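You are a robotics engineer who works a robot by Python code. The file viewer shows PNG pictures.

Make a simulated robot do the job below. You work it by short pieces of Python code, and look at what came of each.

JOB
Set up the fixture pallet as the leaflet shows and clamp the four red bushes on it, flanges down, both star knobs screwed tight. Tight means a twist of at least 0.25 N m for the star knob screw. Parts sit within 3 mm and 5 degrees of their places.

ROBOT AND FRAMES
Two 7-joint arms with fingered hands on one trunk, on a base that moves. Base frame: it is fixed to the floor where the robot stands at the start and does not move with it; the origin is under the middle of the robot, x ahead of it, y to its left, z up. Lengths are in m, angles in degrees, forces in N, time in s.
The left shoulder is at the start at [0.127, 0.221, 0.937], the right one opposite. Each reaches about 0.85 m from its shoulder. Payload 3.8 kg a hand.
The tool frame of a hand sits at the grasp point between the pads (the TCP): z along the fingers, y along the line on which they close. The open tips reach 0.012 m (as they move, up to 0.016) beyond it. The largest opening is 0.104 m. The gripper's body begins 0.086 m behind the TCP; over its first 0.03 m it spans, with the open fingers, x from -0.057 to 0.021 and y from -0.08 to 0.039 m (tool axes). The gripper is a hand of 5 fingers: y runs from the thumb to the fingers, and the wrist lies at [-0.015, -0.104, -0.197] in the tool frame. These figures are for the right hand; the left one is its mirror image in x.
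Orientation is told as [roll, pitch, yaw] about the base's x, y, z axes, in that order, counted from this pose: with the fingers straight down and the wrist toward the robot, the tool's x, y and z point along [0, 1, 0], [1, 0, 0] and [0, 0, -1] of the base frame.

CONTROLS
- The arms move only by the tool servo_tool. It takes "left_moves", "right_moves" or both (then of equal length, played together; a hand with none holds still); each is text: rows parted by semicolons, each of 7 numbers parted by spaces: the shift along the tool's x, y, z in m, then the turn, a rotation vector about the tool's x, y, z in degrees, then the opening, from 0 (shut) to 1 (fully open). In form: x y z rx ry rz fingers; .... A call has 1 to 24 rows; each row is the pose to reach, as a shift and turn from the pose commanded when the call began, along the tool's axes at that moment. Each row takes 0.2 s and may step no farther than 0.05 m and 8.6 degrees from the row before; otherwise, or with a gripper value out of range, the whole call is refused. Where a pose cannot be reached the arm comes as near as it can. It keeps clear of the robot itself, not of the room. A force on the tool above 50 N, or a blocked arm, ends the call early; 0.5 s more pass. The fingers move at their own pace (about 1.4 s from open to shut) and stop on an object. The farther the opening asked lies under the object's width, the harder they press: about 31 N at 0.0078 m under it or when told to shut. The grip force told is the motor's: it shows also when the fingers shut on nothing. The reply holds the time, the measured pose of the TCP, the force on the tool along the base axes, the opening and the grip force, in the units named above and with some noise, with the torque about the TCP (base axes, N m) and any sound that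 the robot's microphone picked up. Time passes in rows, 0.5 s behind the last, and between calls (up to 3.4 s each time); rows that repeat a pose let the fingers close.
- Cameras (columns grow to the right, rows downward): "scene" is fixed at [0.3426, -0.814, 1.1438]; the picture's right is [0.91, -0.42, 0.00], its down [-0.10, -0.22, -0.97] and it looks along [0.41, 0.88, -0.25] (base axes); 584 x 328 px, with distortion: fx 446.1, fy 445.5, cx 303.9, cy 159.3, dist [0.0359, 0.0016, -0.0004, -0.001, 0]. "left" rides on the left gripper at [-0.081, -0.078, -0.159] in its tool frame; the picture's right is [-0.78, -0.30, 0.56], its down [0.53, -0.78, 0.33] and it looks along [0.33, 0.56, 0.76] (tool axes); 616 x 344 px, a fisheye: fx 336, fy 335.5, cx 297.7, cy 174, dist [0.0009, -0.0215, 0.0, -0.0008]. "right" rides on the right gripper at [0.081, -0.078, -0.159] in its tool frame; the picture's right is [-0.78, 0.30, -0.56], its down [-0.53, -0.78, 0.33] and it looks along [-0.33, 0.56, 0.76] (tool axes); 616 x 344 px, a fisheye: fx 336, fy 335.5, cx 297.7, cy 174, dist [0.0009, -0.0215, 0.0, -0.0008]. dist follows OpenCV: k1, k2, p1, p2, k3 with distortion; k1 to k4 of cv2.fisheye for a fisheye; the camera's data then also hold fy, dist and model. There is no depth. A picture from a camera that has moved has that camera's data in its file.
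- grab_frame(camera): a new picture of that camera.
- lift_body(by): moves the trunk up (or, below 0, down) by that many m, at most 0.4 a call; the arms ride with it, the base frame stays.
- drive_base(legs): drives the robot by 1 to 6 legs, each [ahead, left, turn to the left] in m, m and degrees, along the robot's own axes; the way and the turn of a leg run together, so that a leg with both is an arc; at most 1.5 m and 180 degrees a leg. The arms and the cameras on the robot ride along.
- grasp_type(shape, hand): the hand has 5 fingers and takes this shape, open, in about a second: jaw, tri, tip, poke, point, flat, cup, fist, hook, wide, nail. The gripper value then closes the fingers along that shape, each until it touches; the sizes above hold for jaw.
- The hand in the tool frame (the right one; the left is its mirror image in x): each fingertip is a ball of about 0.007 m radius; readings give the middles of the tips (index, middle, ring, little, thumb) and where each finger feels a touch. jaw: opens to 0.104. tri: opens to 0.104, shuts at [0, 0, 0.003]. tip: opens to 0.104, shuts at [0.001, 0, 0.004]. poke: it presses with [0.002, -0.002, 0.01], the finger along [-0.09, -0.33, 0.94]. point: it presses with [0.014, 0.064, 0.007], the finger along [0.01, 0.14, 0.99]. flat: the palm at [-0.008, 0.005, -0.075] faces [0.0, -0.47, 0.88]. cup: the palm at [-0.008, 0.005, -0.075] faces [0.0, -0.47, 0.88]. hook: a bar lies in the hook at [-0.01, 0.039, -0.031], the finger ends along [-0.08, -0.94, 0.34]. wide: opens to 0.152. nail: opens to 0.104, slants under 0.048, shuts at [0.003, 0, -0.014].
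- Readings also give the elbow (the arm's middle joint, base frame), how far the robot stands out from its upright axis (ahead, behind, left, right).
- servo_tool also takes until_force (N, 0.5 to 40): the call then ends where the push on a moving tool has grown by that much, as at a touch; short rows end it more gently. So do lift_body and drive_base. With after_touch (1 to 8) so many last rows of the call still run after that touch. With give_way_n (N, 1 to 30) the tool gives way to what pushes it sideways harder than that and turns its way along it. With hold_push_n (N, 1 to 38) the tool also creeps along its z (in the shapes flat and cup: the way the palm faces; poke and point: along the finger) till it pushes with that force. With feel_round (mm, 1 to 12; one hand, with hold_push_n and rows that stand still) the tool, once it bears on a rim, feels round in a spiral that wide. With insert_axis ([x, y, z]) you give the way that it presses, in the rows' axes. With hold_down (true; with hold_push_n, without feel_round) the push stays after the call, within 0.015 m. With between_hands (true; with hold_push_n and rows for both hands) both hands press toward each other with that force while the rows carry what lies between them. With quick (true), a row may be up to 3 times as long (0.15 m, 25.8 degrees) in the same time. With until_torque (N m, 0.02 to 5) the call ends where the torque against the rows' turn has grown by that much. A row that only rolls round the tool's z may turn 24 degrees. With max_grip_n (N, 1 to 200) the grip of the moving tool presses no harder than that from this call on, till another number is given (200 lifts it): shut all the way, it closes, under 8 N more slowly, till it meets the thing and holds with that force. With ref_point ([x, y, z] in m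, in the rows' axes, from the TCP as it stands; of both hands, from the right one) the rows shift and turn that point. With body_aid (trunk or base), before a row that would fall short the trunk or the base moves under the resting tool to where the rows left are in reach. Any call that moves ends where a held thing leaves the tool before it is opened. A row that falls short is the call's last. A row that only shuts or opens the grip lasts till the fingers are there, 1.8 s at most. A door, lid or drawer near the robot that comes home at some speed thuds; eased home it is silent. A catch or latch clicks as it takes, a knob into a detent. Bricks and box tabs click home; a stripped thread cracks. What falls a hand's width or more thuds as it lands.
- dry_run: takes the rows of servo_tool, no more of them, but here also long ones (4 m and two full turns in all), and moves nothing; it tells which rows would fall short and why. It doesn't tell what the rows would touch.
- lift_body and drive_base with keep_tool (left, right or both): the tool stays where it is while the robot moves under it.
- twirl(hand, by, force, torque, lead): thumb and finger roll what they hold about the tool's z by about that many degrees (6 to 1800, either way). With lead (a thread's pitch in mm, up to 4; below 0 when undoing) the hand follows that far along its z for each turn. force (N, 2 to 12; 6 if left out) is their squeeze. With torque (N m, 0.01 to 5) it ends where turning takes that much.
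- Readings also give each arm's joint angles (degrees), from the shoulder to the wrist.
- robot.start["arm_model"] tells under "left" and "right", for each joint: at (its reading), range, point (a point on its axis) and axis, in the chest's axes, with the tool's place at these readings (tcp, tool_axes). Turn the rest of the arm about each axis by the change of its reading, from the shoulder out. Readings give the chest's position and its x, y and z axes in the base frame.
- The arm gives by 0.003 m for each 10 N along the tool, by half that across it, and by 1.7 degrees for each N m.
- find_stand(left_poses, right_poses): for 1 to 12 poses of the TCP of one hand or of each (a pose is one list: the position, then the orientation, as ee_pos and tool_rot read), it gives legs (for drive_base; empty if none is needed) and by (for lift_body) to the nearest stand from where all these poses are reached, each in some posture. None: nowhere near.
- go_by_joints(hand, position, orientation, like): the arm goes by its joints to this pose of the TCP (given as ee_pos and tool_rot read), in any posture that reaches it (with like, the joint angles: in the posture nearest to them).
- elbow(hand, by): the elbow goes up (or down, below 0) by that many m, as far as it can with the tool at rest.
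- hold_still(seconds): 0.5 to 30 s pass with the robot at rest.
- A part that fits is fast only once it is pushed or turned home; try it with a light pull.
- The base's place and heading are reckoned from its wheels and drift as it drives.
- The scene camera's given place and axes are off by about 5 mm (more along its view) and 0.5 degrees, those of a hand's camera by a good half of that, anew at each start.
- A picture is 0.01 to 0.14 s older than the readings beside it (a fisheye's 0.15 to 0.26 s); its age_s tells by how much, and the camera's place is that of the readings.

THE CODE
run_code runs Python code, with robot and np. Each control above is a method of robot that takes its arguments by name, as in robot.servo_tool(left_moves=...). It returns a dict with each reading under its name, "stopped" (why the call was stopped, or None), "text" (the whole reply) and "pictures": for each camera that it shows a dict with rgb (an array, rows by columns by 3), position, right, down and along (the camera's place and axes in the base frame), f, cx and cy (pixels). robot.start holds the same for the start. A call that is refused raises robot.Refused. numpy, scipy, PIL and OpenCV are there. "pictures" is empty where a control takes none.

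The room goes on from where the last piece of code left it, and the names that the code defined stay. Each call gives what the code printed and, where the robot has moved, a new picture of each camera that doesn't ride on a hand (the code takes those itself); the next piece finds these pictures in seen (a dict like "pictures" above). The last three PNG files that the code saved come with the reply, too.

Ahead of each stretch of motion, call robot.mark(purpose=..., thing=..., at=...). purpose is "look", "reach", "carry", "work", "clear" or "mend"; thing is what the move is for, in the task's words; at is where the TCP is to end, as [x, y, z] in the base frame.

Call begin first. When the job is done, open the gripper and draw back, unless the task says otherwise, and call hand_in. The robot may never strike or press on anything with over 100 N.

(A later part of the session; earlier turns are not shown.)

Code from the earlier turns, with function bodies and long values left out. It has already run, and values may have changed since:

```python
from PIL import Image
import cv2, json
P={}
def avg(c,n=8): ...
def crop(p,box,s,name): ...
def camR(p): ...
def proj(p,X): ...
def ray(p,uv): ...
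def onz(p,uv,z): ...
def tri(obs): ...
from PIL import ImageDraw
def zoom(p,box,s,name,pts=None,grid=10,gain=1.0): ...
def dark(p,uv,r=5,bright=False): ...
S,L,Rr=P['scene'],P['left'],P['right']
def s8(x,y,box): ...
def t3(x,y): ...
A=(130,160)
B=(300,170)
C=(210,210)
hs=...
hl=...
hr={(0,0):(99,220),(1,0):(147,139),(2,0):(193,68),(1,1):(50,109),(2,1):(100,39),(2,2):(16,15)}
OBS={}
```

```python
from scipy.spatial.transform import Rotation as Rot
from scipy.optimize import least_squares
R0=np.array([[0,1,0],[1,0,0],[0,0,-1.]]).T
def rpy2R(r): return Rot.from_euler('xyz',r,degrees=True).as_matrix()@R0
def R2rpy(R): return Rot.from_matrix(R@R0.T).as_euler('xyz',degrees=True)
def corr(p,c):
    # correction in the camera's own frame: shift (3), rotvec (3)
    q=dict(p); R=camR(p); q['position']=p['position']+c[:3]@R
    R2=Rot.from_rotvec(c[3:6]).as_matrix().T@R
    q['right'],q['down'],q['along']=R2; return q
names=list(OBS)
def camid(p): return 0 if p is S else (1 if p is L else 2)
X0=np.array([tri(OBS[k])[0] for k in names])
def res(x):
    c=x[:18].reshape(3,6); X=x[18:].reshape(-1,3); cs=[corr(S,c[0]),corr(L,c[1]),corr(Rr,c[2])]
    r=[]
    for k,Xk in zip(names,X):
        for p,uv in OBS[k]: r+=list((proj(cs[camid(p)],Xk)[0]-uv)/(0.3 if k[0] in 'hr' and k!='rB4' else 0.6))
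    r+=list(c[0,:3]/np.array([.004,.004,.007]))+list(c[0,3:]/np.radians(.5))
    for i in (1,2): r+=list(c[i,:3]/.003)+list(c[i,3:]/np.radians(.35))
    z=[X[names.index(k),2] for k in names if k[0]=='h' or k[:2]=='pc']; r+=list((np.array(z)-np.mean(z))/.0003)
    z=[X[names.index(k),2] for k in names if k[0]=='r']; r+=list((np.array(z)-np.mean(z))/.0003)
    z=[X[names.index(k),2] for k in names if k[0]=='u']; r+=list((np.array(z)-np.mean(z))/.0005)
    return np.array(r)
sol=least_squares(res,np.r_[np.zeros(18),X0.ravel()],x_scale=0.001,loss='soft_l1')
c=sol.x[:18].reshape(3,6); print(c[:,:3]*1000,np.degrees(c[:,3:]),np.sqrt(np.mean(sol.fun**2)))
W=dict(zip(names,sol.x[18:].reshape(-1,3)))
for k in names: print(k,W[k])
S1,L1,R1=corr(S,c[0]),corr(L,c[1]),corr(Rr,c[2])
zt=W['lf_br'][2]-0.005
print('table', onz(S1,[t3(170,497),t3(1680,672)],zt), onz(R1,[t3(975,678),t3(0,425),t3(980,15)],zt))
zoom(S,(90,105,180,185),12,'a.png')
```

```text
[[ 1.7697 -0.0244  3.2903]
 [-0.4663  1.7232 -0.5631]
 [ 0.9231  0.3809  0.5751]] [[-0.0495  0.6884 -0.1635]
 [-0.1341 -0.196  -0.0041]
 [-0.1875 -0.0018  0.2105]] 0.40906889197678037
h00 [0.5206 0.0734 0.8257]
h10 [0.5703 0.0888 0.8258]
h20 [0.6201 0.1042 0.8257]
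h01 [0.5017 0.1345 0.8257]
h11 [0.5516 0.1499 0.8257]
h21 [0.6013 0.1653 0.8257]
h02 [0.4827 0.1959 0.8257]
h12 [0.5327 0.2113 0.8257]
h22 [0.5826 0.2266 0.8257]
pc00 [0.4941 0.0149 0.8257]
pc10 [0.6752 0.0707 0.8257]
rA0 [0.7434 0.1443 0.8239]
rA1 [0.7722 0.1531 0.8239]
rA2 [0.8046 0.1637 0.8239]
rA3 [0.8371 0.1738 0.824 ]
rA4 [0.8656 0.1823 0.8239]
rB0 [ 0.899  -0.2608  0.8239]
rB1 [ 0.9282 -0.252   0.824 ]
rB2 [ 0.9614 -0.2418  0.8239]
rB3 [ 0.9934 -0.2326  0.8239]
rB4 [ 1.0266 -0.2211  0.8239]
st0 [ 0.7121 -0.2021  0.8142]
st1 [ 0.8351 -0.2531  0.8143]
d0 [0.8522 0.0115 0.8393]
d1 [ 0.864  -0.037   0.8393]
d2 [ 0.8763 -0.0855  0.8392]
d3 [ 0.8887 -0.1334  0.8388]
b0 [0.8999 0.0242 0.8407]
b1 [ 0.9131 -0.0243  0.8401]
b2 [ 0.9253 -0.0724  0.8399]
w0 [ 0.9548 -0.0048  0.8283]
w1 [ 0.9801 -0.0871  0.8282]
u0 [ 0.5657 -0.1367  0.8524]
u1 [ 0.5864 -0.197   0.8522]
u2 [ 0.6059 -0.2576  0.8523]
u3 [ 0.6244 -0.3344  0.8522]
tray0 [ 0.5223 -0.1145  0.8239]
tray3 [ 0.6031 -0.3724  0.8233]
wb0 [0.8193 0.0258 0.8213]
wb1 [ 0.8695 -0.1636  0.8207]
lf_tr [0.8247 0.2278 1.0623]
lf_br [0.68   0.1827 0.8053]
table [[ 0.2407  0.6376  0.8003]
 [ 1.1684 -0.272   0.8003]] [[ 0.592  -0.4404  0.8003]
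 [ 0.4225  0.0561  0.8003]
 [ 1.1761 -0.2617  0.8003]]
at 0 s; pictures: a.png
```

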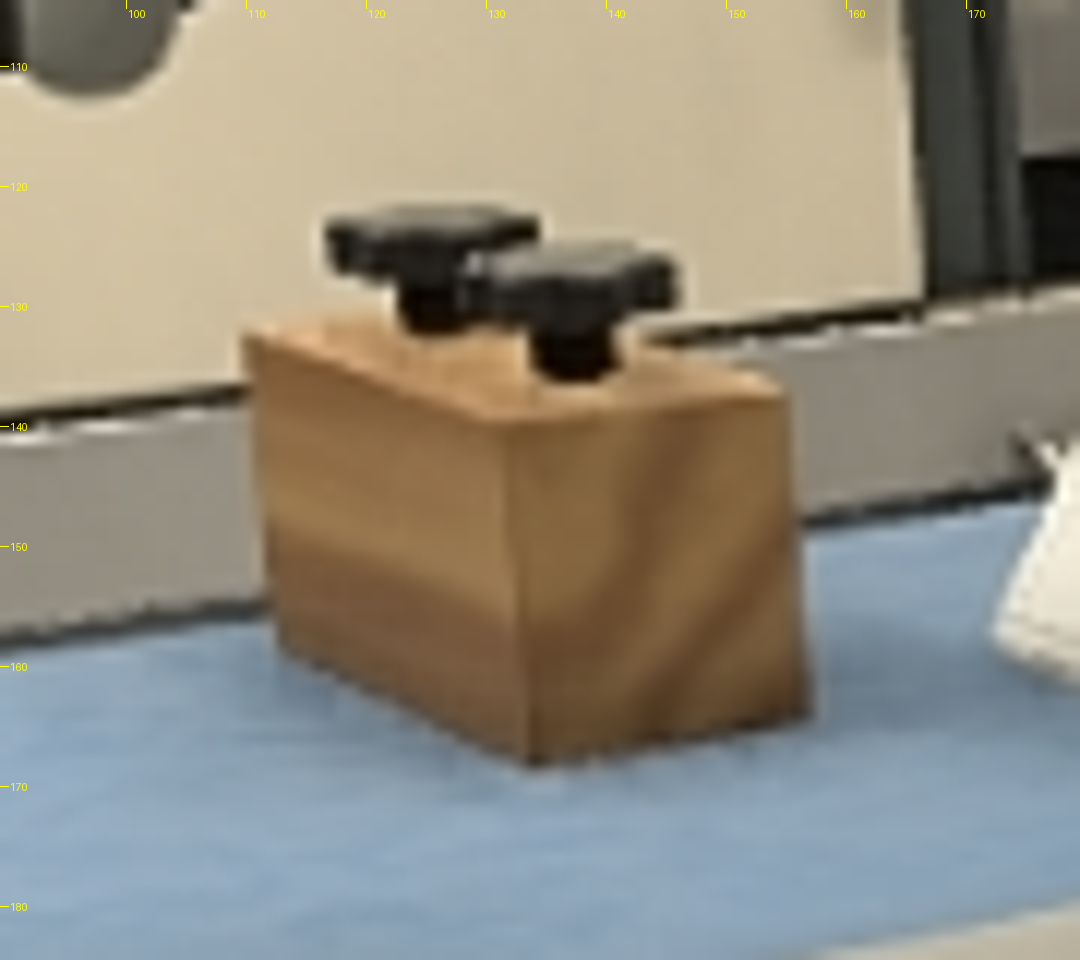

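```python
TH=np.radians(17.2); eu=np.array([np.cos(TH),np.sin(TH),0]); ev=np.array([-np.sin(TH),np.cos(TH),0])
uv=lambda X: np.array([np.dot(X,eu),np.dot(X,ev),X[2]])
kb=onz(S1,[(133.5,168.5),(157,164),(112.5,158.5)],0.80); print('knob block',kb,[uv(k) for k in kb])
for k in ['h11','rA2','rB2','st0','st1','d0','d3','w0','w1','u0','u3','lf_br','lf_tr']: print(k,uv(W[k]))
print('base feature',tri([(R1,t3(250,985)),(L1,t3(1835,962))]))
for z in (0.2,0.3,0.4,0.6,0.75,0.9): print(z,onz(R1,[t3(0,815),t3(130,910),t3(290,1020)],z)[:,:2].ravel(),onz(L1,[t3(1720,1020),t3(1790,968)],z)[:,:2].ravel())
def pose(X,yaw,dz=0): return [float(X[0]),float(X[1]),float(X[2]+dz),0,0,yaw]
rp=[pose(W['w1'],17),pose(W['w0'],17),pose(W['rB2'],107,-.01),pose(W['rA2'],107,-.01),pose(W['u3'],17),pose(W['u0'],17),pose(W['h00'],17),pose(W['h02'],17),pose(W['h22'],17),pose(W['st1'],17),pose(W['h01'],17,.1)]
lp=[[0.48,0.5,0.9,0,0,17],pose(W['h01'],17,.09),pose(W['h21'],17,.09),pose(W['h21'],17,.18)]
print(robot.find_stand(right_poses=rp)['text'])
print(robot.find_stand(right_poses=rp,left_poses=lp)['text'])
zoom(Rr,(0,230,200,344),6,'a.png',gain=1.8)
zoom(L,(500,260,616,344),8,'b.png',gain=1.8)
zoom(S,(0,0,200,328),4,'c.png',gain=1.3)
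```

```text
knob block [[0.4373 0.5104 0.8   ]
 [0.5045 0.5352 0.8   ]
 [0.3904 0.6593 0.8   ]] [array([0.5687, 0.3582, 0.8   ]), array([0.6402, 0.3621, 0.8   ]), array([0.5679, 0.5143, 0.8   ])]
h11 [ 0.5712 -0.0199  0.8257]
rA2 [ 0.8171 -0.0816  0.8239]
rB2 [ 0.8469 -0.5153  0.8239]
st0 [ 0.6205 -0.4036  0.8142]
st1 [ 0.7229 -0.4887  0.8143]
d0 [ 0.8175 -0.241   0.8393]
d3 [ 0.8095 -0.3903  0.8388]
w0 [ 0.9107 -0.2869  0.8283]
w1 [ 0.9105 -0.373   0.8282]
u0 [ 0.4999 -0.2978  0.8524]
u3 [ 0.4976 -0.5041  0.8522]
lf_br [ 0.7036 -0.0266  0.8053]
lf_tr [ 0.8551 -0.0263  1.0623]
base feature (array([ 0.2377, -0.1715,  0.3401]), [[-0.1, 0.1], [0.0, -0.1]])
0.2 [ 0.2233  0.1285  0.2239 -0.0351  0.2114 -0.2213] [ 0.2281 -0.0701  0.229  -0.1592]
0.3 [ 0.2339  0.1     0.2344 -0.0478  0.223  -0.2161] [ 0.2523 -0.0564  0.253  -0.1371]
0.4 [ 0.2444  0.0716  0.2449 -0.0605  0.2347 -0.2108] [ 0.2764 -0.0427  0.277  -0.1151]
0.6 [ 0.2655  0.0146  0.2658 -0.0859  0.2581 -0.2003] [ 0.3246 -0.0153  0.3251 -0.0709]
0.75 [ 0.2813 -0.0281  0.2815 -0.1049  0.2756 -0.1924] [ 0.3607  0.0053  0.3612 -0.0378]
0.9 [ 0.2971 -0.0708  0.2972 -0.124   0.2932 -0.1845] [ 0.3969  0.0258  0.3972 -0.0047]
legs: [[0.3, -0.3, 0.0], [0.0, 0.0, 90.0]]
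by: 0.3
legs: None
by: None
at 0 s; pictures: scene, a.png, b.png, c.png
```

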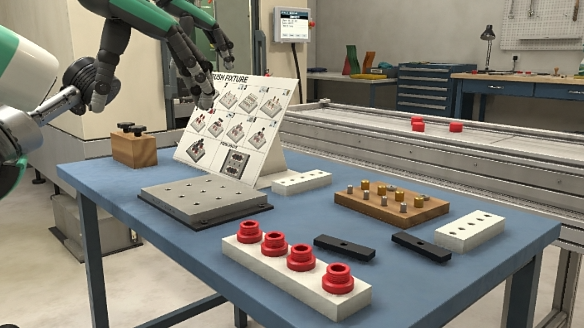

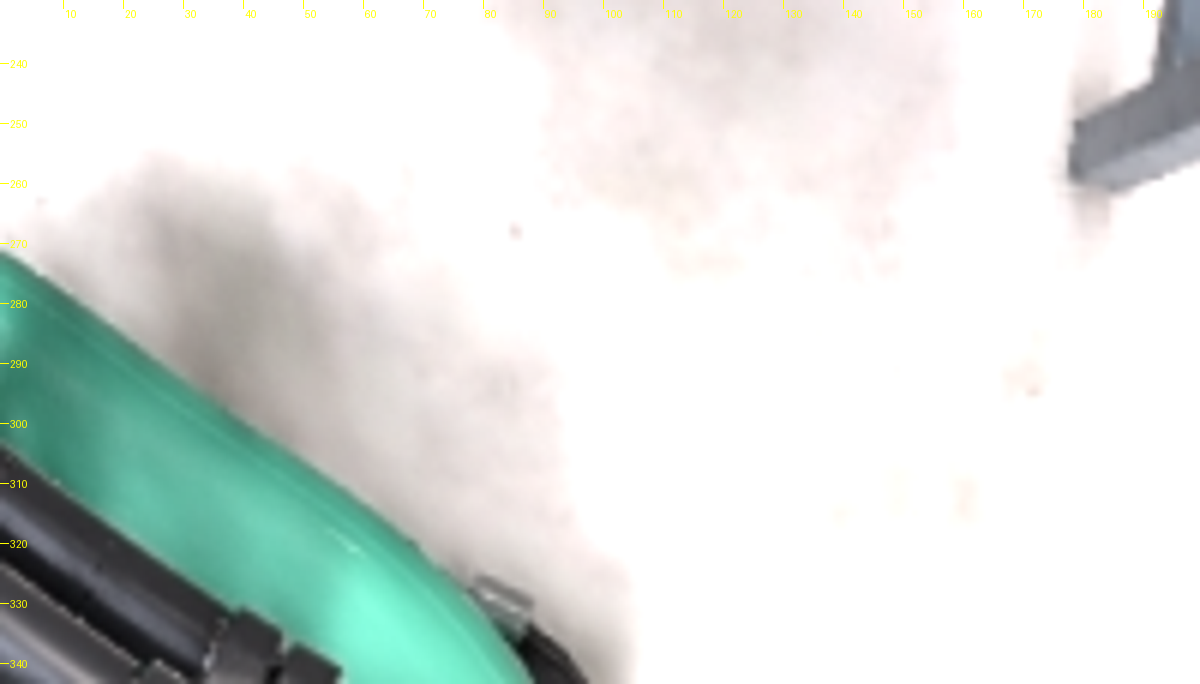

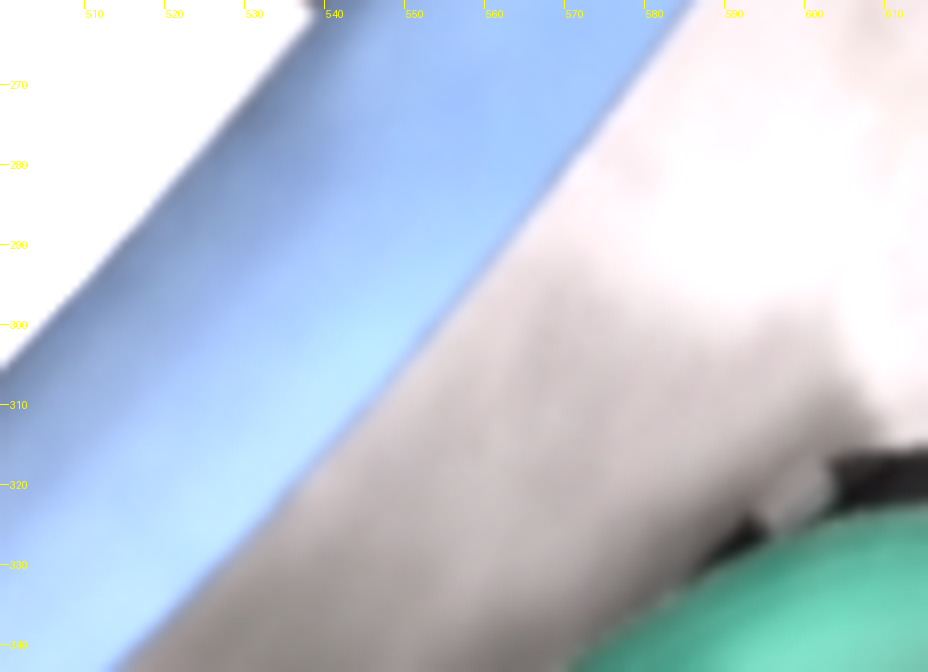

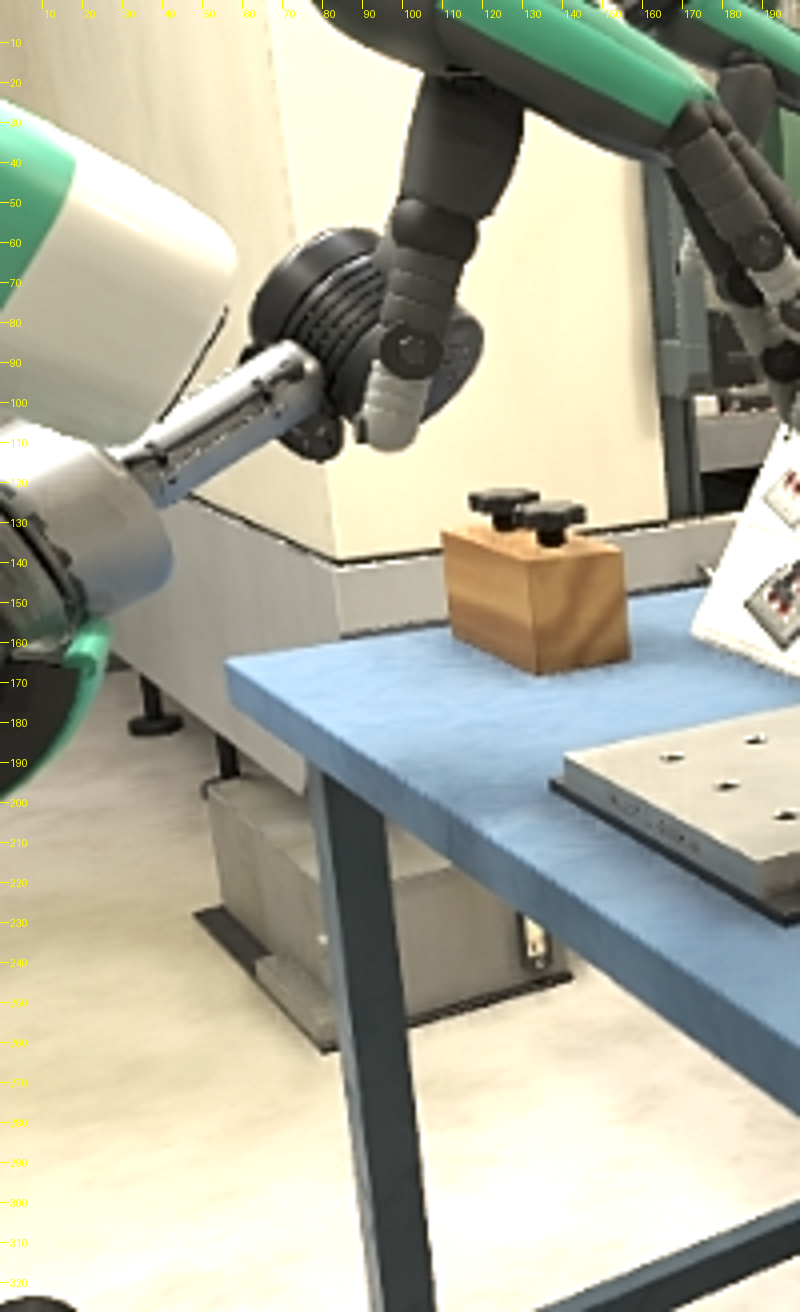

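```python
AM=robot.start['arm_model']
def rodr(a,t):
    K=np.array([[0,-a[2],a[1]],[a[2],0,-a[0]],[-a[1],a[0],0]]); return np.eye(3)+np.sin(t)*K+(1-np.cos(t))*K@K
MD={h:dict(at=np.array(m['at']),rg=np.array(m['range']),pt=np.array(m['point']),ax=np.array(m['axis'])/np.linalg.norm(m['axis'],axis=1,keepdims=True),tcp=np.array(m['tcp']),T=np.array(m['tool_axes']).T) for h,m in AM.items()}
def fk(h,q):
    m=MD[h]; R=np.eye(3); t=np.zeros(3); pts=[];axs=[]
    for i in range(7):
        p=R@m['pt'][i]+t; a=R@m['ax'][i]; pts.append(p); axs.append(a)
        Ri=rodr(a,np.radians(q[i]-m['at'][i])); R=Ri@R; t=Ri@(t-p)+p
    return R@m['tcp']+t,R@m['T'],np.array(pts),np.array(axs)
def ik(h,p,R,q0,it=60,mg=3):
    m=MD[h]; q=np.array(q0,float); lo,hi=m['rg'][:,0]+mg,m['rg'][:,1]-mg; mid=(lo+hi)/2; half=(hi-lo)/2
    for k in range(it):
        x,Rq,pts,axs=fk(h,q); e=np.r_[p-x,0.25*Rot.from_matrix(R@Rq.T).as_rotvec()]
        J=np.r_[np.cross(axs,x-pts).T,0.25*axs.T]
        Jp=J.T@np.linalg.inv(J@J.T+1e-4*np.eye(6))
        n=-((q-mid)/half)**5*0.15*(k<it-15)
        dq=Jp@e+(np.eye(7)-Jp@J)@n; s=np.abs(dq).max()
        q=np.clip(q+np.degrees(dq)*min(1,0.4/max(s,1e-9)),lo,hi)
    x,Rq,pts,axs=fk(h,q); e=np.r_[p-x,0.25*Rot.from_matrix(R@Rq.T).as_rotvec()]
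    return q,np.linalg.norm(e),pts
def chest(bu,bv,hd,cx,cz,pitch):
    b=bu*eu+bv*ev; Rz=Rot.from_euler('z',hd,degrees=True).as_matrix()
    return b+Rz@np.array([cx,0,cz]),Rz@Rot.from_euler('y',pitch,degrees=True).as_matrix()
SEED={'right':[40,40,20,80,60,-30,20],'left':[40,40,-20,80,-60,30,-20]}
def test(h,ch,ps,q0=None):
    cp,cR=ch; out=[]
    for nm,p in ps:
        q,e,pts=ik(h,cR.T@(np.array(p[:3])-cp),cR.T@rpy2R(p[3:]),q0 if q0 is not None else MD[h]['at'])
        out.append((nm,e,q,cR@pts[3]+cp,pts[5]))
    return out
print(fk('right',[0]*7)[2], fk('left',[0]*7)[2],fk('right',[0]*7)[1], fk('left',[0]*7)[1])
RP=[('w1',pose(W['w1'],17)),('w0',pose(W['w0'],25)),('d0',pose(W['d0'],40)),('rB+',pose(W['rB2'],107,-.01)),('rB-',pose(W['rB2'],-73,-.01)),('rA',pose(W['rA2'],107,-.01)),('u3',pose(W['u3'],40)),('u0',pose(W['u0'],40)),('h02',pose(W['h02'],50)),('h22',pose(W['h22'],50)),('h01',pose(W['h01'],17)),('h01up',pose(W['h01'],17,.1)),('h21',pose(W['h21'],17))]
for ch in [(0.15,-0.2,17,.09,.954,24.5),(0.2,-0.15,17,.05,1.15,10),(0.2,-0.2,30,.05,1.15,10)]:
    print(ch)
    for o in test('right',chest(*ch),RP): print('  ',o[0],round(o[1],4),o[2].round(),o[3].round(2),o[4].round(2))
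```

```text
[[ 0.0396 -0.1521  0.0001]
 [ 0.0396 -0.2211  0.0001]
 [ 0.0396 -0.2212 -0.0875]
 [ 0.0692 -0.2211 -0.2919]
 [ 0.0397 -0.2212 -0.3969]
 [ 0.0397 -0.2212 -0.6199]
 [ 0.0398 -0.2213 -0.6749]] [[ 0.0396  0.1521  0.0001]
 [ 0.0396  0.2211  0.0001]
 [ 0.0396  0.2211 -0.0875]
 [ 0.0692  0.2211 -0.292 ]
 [ 0.0398  0.2211 -0.397 ]
 [ 0.0399  0.221  -0.62  ]
 [ 0.0399  0.221  -0.675 ]] [[-0.0001  0.7988 -0.6016]
 [ 1.      0.     -0.0001]
 [-0.0001 -0.6016 -0.7988]] [[-0.0001  0.7989 -0.6015]
 [ 1.      0.     -0.0001]
 [-0.0001 -0.6015 -0.7989]]
(0.15, -0.2, 17, 0.09, 0.954, 24.5)
   w1 0.0325 [-46. 144.  73.  72.  83. -61.  43.] [ 0.66 -0.39  1.01] [ 0.49 -0.21  0.3 ]
   w0 0.1161 [-51. 144.  82.  70.  79. -63.  41.] [ 0.67 -0.39  1.  ] [ 0.49 -0.21  0.3 ]
   d0 0.0374 [-44. 144.  78.  91.  86. -59.  40.] [ 0.66 -0.39  1.03] [ 0.41 -0.12  0.28]
   rB+ 0.0632 [ -58.  144.   86.   22.  130. -100.  -93.] [ 0.67 -0.39  0.97] [ 0.52 -0.48  0.3 ]
   rB- 0.0551 [ -47.  144.   69.   63.   76. -105.  116.] [ 0.66 -0.39  1.01] [ 0.51 -0.26  0.3 ]
   rA 0.2696 [-57. 144.  88.  65. 121. -64. -41.] [ 0.67 -0.39  0.97] [ 0.51 -0.24  0.29]
   u3 0.0619 [-17.  56.  84. 141. 103. -93.  10.] [ 0.38 -0.6   0.83] [ 0.12 -0.41  0.17]
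   u0 0.1497 [ 22. 113.  46. 141. 105. -62.  62.] [ 0.49 -0.56  1.07] [ 0.13 -0.2   0.25]
   h02 0.3199 [-35. 144.  89. 123.  76. -74.  99.] [ 0.64 -0.4   1.07] [ 0.22 -0.04  0.24]
   h22 0.3233 [-46. 144.  88. 110.  71. -74.  82.] [ 0.66 -0.39  1.02] [ 0.31 -0.06  0.25]
   h01 0.2966 [-30. 144.  88. 125.  88. -89. 128.] [ 0.63 -0.4   1.08] [ 0.19 -0.04  0.25]
   h01up 0.2654 [-11. 144.  89. 115. 106. -82. 112.] [ 0.57 -0.42  1.14] [ 0.11 -0.05  0.34]
   h21 0.3019 [-43. 144.  88. 113.  75. -94. 113.] [ 0.66 -0.39  1.03] [ 0.29 -0.06  0.25]
(0.2, -0.15, 17, 0.05, 1.15, 10)
   w1 0.0536 [-63. 144.  45.  75.  78. -31.  58.] [ 0.66 -0.35  1.2 ] [ 0.57 -0.27  0.  ]
   w0 0.1237 [-63. 144.  51.  76.  75. -33.  57.] [ 0.66 -0.34  1.2 ] [ 0.57 -0.24  0.03]
   d0 0.0271 [-63. 144.  52.  97.  65. -33.  58.] [ 0.66 -0.34  1.2 ] [ 0.49 -0.16 -0.02]
   rB+ 0.021 [  75.   32.  -38.   28.   82.  -96. -103.] [ 0.66 -0.33  1.06] [ 0.61 -0.46 -0.02]
   rB- 0.0877 [-63. 144.  42.  65.  86. -77. 126.] [ 0.66 -0.35  1.19] [ 0.59 -0.32  0.02]
   rA 0.27 [-63. 144.  58.  71. 146. -38. -65.] [ 0.66 -0.34  1.2 ] [ 0.57 -0.24  0.07]
   u3 0.0382 [-35.  16.  51. 141.  67. -82. -31.] [ 0.24 -0.42  0.94] [ 0.18 -0.43 -0.09]
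   u0 0.3612 [-63.  15.   3. 141.  12. -71.  -7.] [ 0.16 -0.42  1.03] [ 0.11 -0.25 -0.25]
   h02 0.6272 [ 41. 144.  63. 141. 160.  12.  59.] [ 0.32 -0.45  1.37] [ 0.01 -0.07  0.21]
   h22 0.3267 [-63. 144.  68. 119.  43. -66. 100.] [ 0.66 -0.34  1.21] [ 0.37 -0.07  0.03]
   h01 0.349 [ -63.  144.   69.  137.   53. -101.  148.] [ 0.66 -0.34  1.21] [ 0.27 -0.06  0.01]
   h01up 0.2898 [ -63.  144.   82.  136.   67. -102.  139.] [ 0.66 -0.34  1.21] [ 0.26 -0.04  0.07]
   h21 0.3108 [-63. 144.  68. 123.  50. -87. 128.] [ 0.66 -0.34  1.21] [ 0.35 -0.06  0.02]
(0.2, -0.2, 30, 0.05, 1.15, 10)
   w1 0.0 [-55. 135.  32.  89.  66. -32.  76.] [ 0.72 -0.34  1.21] [ 0.51 -0.32 -0.04]
   w0 0.0 [-60. 143.  40.  86.  67. -33.  73.] [ 0.72 -0.3   1.2 ] [ 0.53 -0.25 -0.03]
   d0 0.0 [-53. 138.  38. 107.  55. -34.  77.] [ 0.72 -0.33  1.22] [ 0.46 -0.21 -0.03]
   rB+ 0.0 [ 56.  53. -31.  50.  94. -91. -92.] [ 0.68 -0.4   1.03] [ 0.52 -0.56 -0.05]
   rB- 0.0 [-58. 138.  30.  80.  88. -75. 136.] [ 0.72 -0.33  1.2 ] [ 0.54 -0.35 -0.05]
   rA 0.1755 [-63. 144.  53.  73. 147. -34. -61.] [ 0.73 -0.29  1.2 ] [ 0.57 -0.25  0.04]
   u3 0.1104 [-45.  -9.  61. 141.  70. -80. -40.] [ 0.23 -0.38  0.97] [ 0.06 -0.44 -0.15]
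   u0 0.2996 [-63.  16.   1. 141.  -2. -61.   8.] [ 0.25 -0.48  1.03] [ 0.11 -0.24 -0.25]
   h02 0.3289 [-63. 144.  68. 130.  43. -83. 120.] [ 0.72 -0.29  1.21] [ 0.31 -0.06  0.01]
   h22 0.284 [-63. 144.  66. 116.  45. -68. 104.] [ 0.72 -0.29  1.21] [ 0.39 -0.07  0.02]
   h01 0.321 [ -63.  144.   69.  132.   58. -100.  152.] [ 0.72 -0.29  1.21] [ 0.3  -0.06  0.01]
   h01up 0.2665 [ -63.  144.   81.  131.   71. -104.  143.] [ 0.72 -0.29  1.21] [ 0.28 -0.04  0.07]
   h21 0.2692 [-63. 144.  66. 119.  54. -88. 132.] [ 0.72 -0.29  1.21] [ 0.37 -0.07  0.02]
at 0 s; pictures: none, as the robot has not moved
```

```python
Z={h:fk(h,[0]*7) for h in ('left','right')}
for h in Z: print(h,Z[h][3].round(3),Z[h][0])
def rotv(a,t):
    t=np.asarray(t,float); return Rot.from_rotvec(np.outer(t.ravel(),a)).as_matrix()
def aik(h,p,R,npsi=72):
    tcp0,T0,pt,ax=Z[h]; ax=np.round(ax); Sh=pt[1]; E=pt[3]; Wc=pt[5]
    Rh=R@T0.T; w=p-Rh@(tcp0-Wc); d=np.linalg.norm(w-Sh)
    q4s=np.radians(np.linspace(11,144,134)); ws=E-Sh+rotv(ax[3],q4s)@(Wc-E); ds=np.linalg.norm(ws,axis=1)
    if d>ds[0] or d<ds[-1]: return None
    q4=np.interp(-d,-ds,q4s); R4=rotv(ax[3],[q4])[0]; a=E-Sh+R4@(Wc-E); a/=np.linalg.norm(a); b=(w-Sh)/d
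    cr=np.cross(a,b); Ra=rodr(cr/np.linalg.norm(cr),np.arccos(np.clip(a@b,-1,1)))
    Ru=rotv(b,np.linspace(0,2*np.pi,npsi,endpoint=False))@Ra
    nm=lambda v:'XYZ'[int(np.argmax(np.abs(v)))]; sg=lambda v:v[np.argmax(np.abs(v))]
    e1=Rot.from_matrix(Ru).as_euler(''.join(nm(ax[i]) for i in range(3)),degrees=True)
    e1b=np.c_[e1[:,0]+180,180-e1[:,1],e1[:,2]+180]
    Rw=np.transpose(Ru@R4,(0,2,1))@Rh
    e2=Rot.from_matrix(Rw).as_euler(''.join(nm(ax[i]) for i in (4,5,6)),degrees=True)
    e2b=np.c_[e2[:,0]+180,-e2[:,1],e2[:,2]+180]
    sgs=np.array([sg(ax[i]) for i in range(7)]); sgs[3]=1
    Q=np.concatenate([np.c_[x,np.full(npsi,np.degrees(q4)),y] for x in (e1,e1b) for y in (e2,e2b)])*sgs
    Q=(Q+180)%360-180; El=np.tile(Sh+Ru@(E-Sh),(4,1)); rg=MD[h]['rg']
    mg=np.minimum(Q-rg[:,0],rg[:,1]-Q).min(1)
    return Q,El,mg,w
import warnings; warnings.filterwarnings('ignore')
cp=np.array(robot.start['chest position']); cR=np.array(robot.start['chest axes']).T
Q,El,mg,w=aik('right',cR.T@(np.array(robot.start['right_ee_pos'])-cp),cR.T@rpy2R([0,0,0]))
i=np.argmin(np.abs(Q-MD['right']['at']).sum(1)); print(Q[i],MD['right']['at'])
def best(h,ch,p,zmin=0.93,sign6=-1):
    cp,cR=ch; r=aik(h,cR.T@(np.array(p[:3])-cp),cR.T@rpy2R(p[3:]),36)
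    if r is None: return -99,None,None
    Q,El,mg,w=r; Eb=El@cR.T+cp
    # body clearance: chest box x<0.15,|y|<0.17
    def clr(X): return np.hypot(np.maximum(X[...,0]-0.13,0),np.maximum(np.abs(X[...,1])-0.13,0))
    cl=np.min([clr(El*(1-t)+w*t) for t in (0,.33,.66,1)],0)
    sc=np.minimum(np.minimum(mg,(Eb[:,2]-zmin)*400),(cl-0.06)*400)
    sc[Q[:,5]*sign6<0]=-98
    i=np.argmax(sc); return sc[i],Q[i],Eb[i]
def bestyaw(h,ch,X,yaws,dz=0):
    r=[(best(h,ch,pose(X,y,dz)),y) for y in yaws]; r.sort(key=lambda t:-t[0][0]); return r[0][0][0],r[0][1],r[0][0][1]
FREE=[-13,17,47,77]
T=[('w1',W['w1'],FREE,0),('w0',W['w0'],FREE,0),('rB',W['rB2'],[107,-73],-.01),('rA',W['rA2'],[107],-.01),('u0',W['u0'],FREE,0),('u3',W['u3'],FREE,0),('h02',W['h02'],FREE,0.01),('h01',W['h01'],[17],0.01),('h01u',W['h01'],[17],0.1)]
import itertools,time
t0=time.time()
for cc in [(.09,.954,24.5),(.07,1.1,12),(.05,1.25,0)]:
    out=[]
    for bu,bv,hd in itertools.product([.05,.1,.15,.2],[-.25,-.15,-.05,.05],[-13,2,17,32,47]):
        ch=chest(bu,bv,hd,*cc); s=[bestyaw('right',ch,X,y,dz) for n,X,y,dz in T]
        v=np.array([x[0] for x in s]); out.append((np.minimum(v,15).sum(),bu,bv,hd,[(n[0],round(x[0]),x[1]) for n,x in zip(T,s)]))
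    out.sort(key=lambda t:-t[0]); print(cc)
    for o in out[:5]: print(o[1:])
print(time.time()-t0)
```

```text
left [[ 0. -1.  0.]
 [ 1.  0.  0.]
 [-0.  0.  1.]
 [-0. -1.  0.]
 [-0.  0.  1.]
 [-0. -1.  0.]
 [-0.  0.  1.]] [ 0.0047  0.206  -0.8404]
right [[ 0. -1.  0.]
 [-1.  0. -0.]
 [ 0.  0. -1.]
 [ 0. -1.  0.]
 [ 0. -0. -1.]
 [ 0. -1.  0.]
 [ 0. -0. -1.]] [ 0.0045 -0.2063 -0.8403]
[ 40.3302 121.9708  38.6164 114.8275 122.4684 -89.0997  41.0161] [ 38.48 120.95  41.2  114.53 121.6  -90.48  41.63]
(0.09, 0.954, 24.5)
(0.05, -0.15, 47, [('w1', 35, 47), ('w0', 31, 17), ('rB', 25, -73), ('rA', 24, 107), ('u0', 0, 77), ('u3', 14, 47), ('h02', 15, 77), ('h01', 10, 17), ('h01u', -1, 17)])
(0.1, -0.05, 32, [('w1', 34, 47), ('w0', 31, -13), ('rB', 24, -73), ('rA', 25, 107), ('u0', 4, 77), ('u3', 16, 17), ('h02', 7, 77), ('h01', -10, 17), ('h01u', -24, 17)])
(0.05, -0.25, 47, [('w1', 30, 17), ('w0', 32, -13), ('rB', 24, -73), ('rA', 23, 107), ('u0', -99, -13), ('u3', 10, 77), ('h02', 33, 77), ('h01', 19, 17), ('h01u', 8, 17)])
(0.05, -0.25, 32, [('w1', 31, 17), ('w0', 32, 17), ('rB', 18, -73), ('rA', -99, 107), ('u0', 2, 77), ('u3', 12, 77), ('h02', 32, 77), ('h01', 20, 17), ('h01u', 8, 17)])
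(0.1, -0.25, 47, [('w1', 36, 47), ('w0', 29, 47), ('rB', 21, 107), ('rA', 29, 107), ('u0', -99, -13), ('u3', 7, 77), ('h02', 27, 77), ('h01', 13, 17), ('h01u', 0, 17)])
(0.07, 1.1, 12)
(0.1, -0.05, 32, [('w1', 55, 17), ('w0', 53, 17), ('rB', 34, -73), ('rA', 46, 107), ('u0', 2, 77), ('u3', 20, 47), ('h02', 19, -13), ('h01', 2, 17), ('h01u', 1, 17)])
(0.1, -0.15, 32, [('w1', 55, 17), ('w0', 54, 47), ('rB', 27, -73), ('rA', 43, 107), ('u0', -99, -13), ('u3', 17, 77), ('h02', 25, 17), ('h01', 20, 17), ('h01u', 19, 17)])
(0.05, -0.25, 47, [('w1', 54, 17), ('w0', 53, 17), ('rB', 29, -73), ('rA', 25, 107), ('u0', -99, -13), ('u3', 10, 77), ('h02', 36, 47), ('h01', 29, 17), ('h01u', 28, 17)])
(0.05, -0.15, 47, [('w1', 53, -13), ('w0', 55, 17), ('rB', 41, -73), ('rA', 45, 107), ('u0', -99, -13), ('u3', 16, 47), ('h02', 24, 17), ('h01', 11, 17), ('h01u', 11, 17)])
(0.1, -0.25, 47, [('w1', 56, 47), ('w0', 55, 17), ('rB', 29, 107), ('rA', 47, 107), ('u0', -99, -13), ('u3', 3, 77), ('h02', 31, 47), ('h01', 27, 17), ('h01u', 26, 17)])
(0.05, 1.25, 0)
(0.1, -0.15, 47, [('w1', 56, 17), ('w0', 59, 17), ('rB', 36, -73), ('rA', 37, 107), ('u0', 7, 77), ('u3', 21, 77), ('h02', 28, 47), ('h01', 23, 17), ('h01u', 14, 17)])
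(0.15, -0.15, 32, [('w1', 60, 17), ('w0', 60, 17), ('rB', 38, -73), ('rA', 33, 107), ('u0', 3, 77), ('u3', 25, 77), ('h02', 34, 77), ('h01', 18, 17), ('h01u', 18, 17)])
(0.15, -0.15, 47, [('w1', 69, 17), ('w0', 68, 47), ('rB', 39, -73), ('rA', 60, 107), ('u0', 1, 77), ('u3', 19, 77), ('h02', 25, 47), ('h01', 19, 17), ('h01u', 11, 17)])
(0.15, -0.05, 32, [('w1', 55, -13), ('w0', 60, 17), ('rB', 29, -73), ('rA', 45, 107), ('u0', 11, 77), ('u3', 27, 47), ('h02', 19, 77), ('h01', 8, 17), ('h01u', 4, 17)])
(0.15, -0.25, 47, [('w1', 69, 47), ('w0', 69, 47), ('rB', 34, -73), ('rA', 47, 107), ('u0', -10, -13), ('u3', 12, 77), ('h02', 40, 77), ('h01', 26, 17), ('h01u', 24, 17)])
8.97471833229065
at 0 s; pictures: none, as the robot has not moved
```

```python
robot.mark(purpose="reach",thing="steel dowel pins (working height of the trunk)",at=[0.411,-0.248,1.078])
r=robot.lift_body(by=0.22,keep_tool="both"); print(r['text'])
```

```text
time_s: 3.7
left_ee_pos: [0.564, 0.156, 1.1031]
left_tool_rot: [0.0, 0.1, 0.0]
left_force: [-1.1, -1.0, 0.6]
left_ft_torque: [0.01, 0.0, 0.03]
left_finger_gap: 0.1038
left_gripper_force: 0.1
left_shape: jaw
left_fingertips: [[-0.0056, 0.0582, 0.0033], [0.0103, 0.0588, 0.0042], [0.0278, 0.06, -0.0001], [0.0429, 0.0581, -0.0194], [0.0, -0.0585, 0.0032]]
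left_joint angles: [96.1, 46.3, -73.1, 101.3, 64.1, -84.8, 52.5]
left_elbow: [0.2618, 0.4122, 1.2033]
right_ee_pos: [0.4117, -0.2482, 1.0779]
right_tool_rot: [0.1, 0.1, -0.1]
right_force: [-0.3, 0.1, -0.3]
right_ft_torque: [0.0, 0.03, -0.02]
right_finger_gap: 0.1038
right_gripper_force: 0.1
right_shape: jaw
right_fingertips: [[0.0061, 0.0575, 0.003], [-0.011, 0.0592, 0.0043], [-0.0281, 0.0582, -0.0005], [-0.0425, 0.0564, -0.0185], [-0.0004, -0.0588, 0.0021]]
right_joint angles: [4.5, 113.3, 13.5, 136.9, 83.3, -58.6, 59.3]
right_elbow: [0.0698, -0.4871, 1.3155]
trunk travel left (down, up): [-0.27, 0.186]
robot x, y, heading: [-0.0027, 0.0035, 0.1]
stands out: [0.641, 0.316, 0.487, 0.565]
chest position: [-0.003, -0.0, 1.1954]
chest axes: [[0.9955, 0.0, -0.0949], [0.0, 1.0, 0.0], [0.0949, 0.0, 0.9955]]
at 4 s; pictures: scene
```

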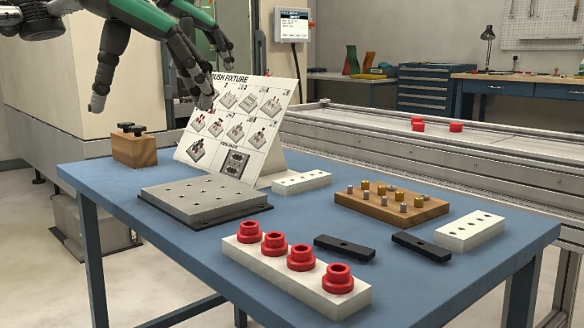

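```python
cc=(0.0,1.1954,5.45)
K0=0.604*eu+0.41*ev+np.array([0,0,0.91]); K1=0.604*eu+0.465*ev+np.array([0,0,0.91])
T=[('w1',W['w1'],[17,47],0),('rB',W['rB2'],[107,-73],-.01),('rA',W['rA2'],[107],-.01),('u0',W['u0'],[-13,17,47,77],0),('u0up',W['u0'],[-13,17,47,77],0.06),('u3',W['u3'],FREE,0),('st0',W['st0'],[0],0),('h02',W['h02'],FREE,0.01),('h01',W['h01'],[17],0.01),('h01u',W['h01'],[17],0.1)]
TL=[('K1',K1,[17,47],0),('K1u',K1,[17,47],0.1),('Lh01',W['h01'],[-13,17,-43],0.09),('Lh01u',W['h01'],[-13,17,-43],0.17),('Lh21',W['h21'],[-13,17,-43],0.09)]
out=[]
for bu,bv,hd in itertools.product([.1,.14,.18,.22,.26],[-.25,-.2,-.15,-.1,-.05,0],[10,17,24,32,40,47]):
    ch=chest(bu,bv,hd,*cc); s=[bestyaw('right',ch,X,y,dz) for n,X,y,dz in T]+[bestyaw('left',ch,X,y,dz) for n,X,y,dz in TL]
    v=np.array([x[0] for x in s]); out.append((np.minimum(v,15).sum(),bu,bv,hd,[(n[0],round(x[0]),x[1]) for n,x in zip(T+TL,s)]))
out.sort(key=lambda t:-t[0])
for o in out[:14]: print(o[1:])
Rr2=avg('right',4); L2=avg('left',4)
zoom(Rr2,(0,0,616,344),2,'a.png',grid=50); zoom(L2,(0,0,616,344),2,'b.png',grid=50)
```

```text
(0.14, -0.05, 40, [('w1', 48, 17), ('rB', 13, -73), ('rA', 40, 107), ('u0', 8, 77), ('u0up', 3, 77), ('u3', 23, 77), ('st0', 20, 0), ('h02', 21, 17), ('h01', 10, 17), ('h01u', 3, 17), ('K1', 64, 17), ('K1u', 59, 17), ('Lh01', 35, -43), ('Lh01u', 33, -43), ('Lh21', 35, -13)])
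(0.14, -0.1, 40, [('w1', 53, 17), ('rB', 32, -73), ('rA', 35, 107), ('u0', 3, 77), ('u0up', -99, -13), ('u3', 23, 77), ('st0', 16, 0), ('h02', 26, 17), ('h01', 18, 17), ('h01u', 11, 17), ('K1', 64, 17), ('K1u', 55, 17), ('Lh01', 33, -43), ('Lh01u', 31, -43), ('Lh21', 42, -13)])
(0.14, -0.15, 40, [('w1', 56, 17), ('rB', 37, -73), ('rA', 25, 107), ('u0', 0, 77), ('u0up', -99, -13), ('u3', 22, 77), ('st0', 14, 0), ('h02', 32, 47), ('h01', 25, 17), ('h01u', 21, 17), ('K1', 63, 47), ('K1u', 56, 47), ('Lh01', 32, -43), ('Lh01u', 30, -43), ('Lh21', 47, -13)])
(0.18, -0.1, 32, [('w1', 60, 17), ('rB', 38, -73), ('rA', 42, 107), ('u0', 0, 77), ('u0up', -99, -13), ('u3', 25, 77), ('st0', 13, 0), ('h02', 26, 17), ('h01', 19, 17), ('h01u', 13, 17), ('K1', 59, 17), ('K1u', 57, 17), ('Lh01', 17, -43), ('Lh01u', 15, -43), ('Lh21', 41, -43)])
(0.1, -0.1, 47, [('w1', 42, 17), ('rB', -99, 107), ('rA', 18, 107), ('u0', 8, 77), ('u0up', 2, 77), ('u3', 21, 77), ('st0', 20, 0), ('h02', 28, 17), ('h01', 17, 17), ('h01u', 10, 17), ('K1', 51, 47), ('K1u', 54, 47), ('Lh01', 40, -43), ('Lh01u', 41, -43), ('Lh21', 27, -13)])
(0.18, -0.05, 32, [('w1', 55, 17), ('rB', 35, -73), ('rA', 47, 107), ('u0', 5, 77), ('u0up', -99, -13), ('u3', 25, 47), ('st0', 17, 0), ('h02', 22, 17), ('h01', 11, 17), ('h01u', 4, 17), ('K1', 49, 17), ('K1u', 47, 17), ('Lh01', 19, -43), ('Lh01u', 17, -43), ('Lh21', 43, -43)])
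(0.18, 0, 32, [('w1', 48, 17), ('rB', 16, -73), ('rA', 49, 107), ('u0', 11, 77), ('u0up', 6, 77), ('u3', 25, 17), ('st0', 22, 0), ('h02', 14, -13), ('h01', 4, 17), ('h01u', -99, 17), ('K1', 41, 17), ('K1u', 39, 17), ('Lh01', 23, -43), ('Lh01u', 21, -43), ('Lh21', 42, -43)])
(0.14, -0.1, 47, [('w1', 61, 17), ('rB', 42, -73), ('rA', 50, 107), ('u0', 2, 77), ('u0up', -99, -13), ('u3', 22, 47), ('st0', 14, 0), ('h02', 24, 17), ('h01', 13, 17), ('h01u', 6, 17), ('K1', 62, 47), ('K1u', 56, 17), ('Lh01', 39, -43), ('Lh01u', 37, -43), ('Lh21', 33, -13)])
(0.1, -0.05, 47, [('w1', 33, 17), ('rB', -99, 107), ('rA', 26, 107), ('u0', 13, 77), ('u0up', 8, 77), ('u3', 24, 17), ('st0', 25, 0), ('h02', 20, 17), ('h01', 10, 17), ('h01u', 3, 17), ('K1', 56, 47), ('K1u', 55, 17), ('Lh01', 33, -13), ('Lh01u', 34, -43), ('Lh21', 20, -13)])
(0.18, 0, 24, [('w1', 33, 17), ('rB', -99, 107), ('rA', 28, 107), ('u0', 13, 77), ('u0up', 9, 77), ('u3', 31, 77), ('st0', 25, 0), ('h02', 18, 17), ('h01', 9, 17), ('h01u', 1, 17), ('K1', 35, 17), ('K1u', 33, 17), ('Lh01', 17, -43), ('Lh01u', 15, -43), ('Lh21', 39, -43)])
(0.14, -0.05, 47, [('w1', 56, 17), ('rB', 35, -73), ('rA', 52, 107), ('u0', 7, 77), ('u0up', 2, 77), ('u3', 21, 47), ('st0', 18, 0), ('h02', 16, 17), ('h01', 6, 17), ('h01u', -99, 17), ('K1', 65, 17), ('K1u', 57, 17), ('Lh01', 38, -43), ('Lh01u', 38, -43), ('Lh21', 26, -13)])
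(0.18, -0.05, 24, [('w1', 42, 17), ('rB', -99, 107), ('rA', 22, 107), ('u0', 8, 77), ('u0up', 3, 77), ('u3', 29, 77), ('st0', 21, 0), ('h02', 27, 17), ('h01', 16, 17), ('h01u', 9, 17), ('K1', 43, 17), ('K1u', 41, 17), ('Lh01', 13, -43), ('Lh01u', 11, -43), ('Lh21', 35, -43)])
(0.18, -0.25, 24, [('w1', 46, 17), ('rB', 25, -73), ('rA', -99, 107), ('u0', 9, -13), ('u0up', 4, -13), ('u3', 8, 77), ('st0', 18, 0), ('h02', 18, 77), ('h01', 13, 17), ('h01u', 12, 17), ('K1', 63, 47), ('K1u', 54, 47), ('Lh01', 14, -43), ('Lh01u', 11, -43), ('Lh21', 36, -43)])
(0.18, -0.25, 40, [('w1', 65, 47), ('rB', 30, -73), ('rA', 28, 107), ('u0', 0, -13), ('u0up', -99, -13), ('u3', 3, 77), ('st0', 7, 0), ('h02', 36, 77), ('h01', 23, 17), ('h01u', 22, 17), ('K1', 42, 47), ('K1u', 46, 47), ('Lh01', 27, -43), ('Lh01u', 25, -43), ('Lh21', 52, -43)])
at 4 s; pictures: a.png, b.png
```

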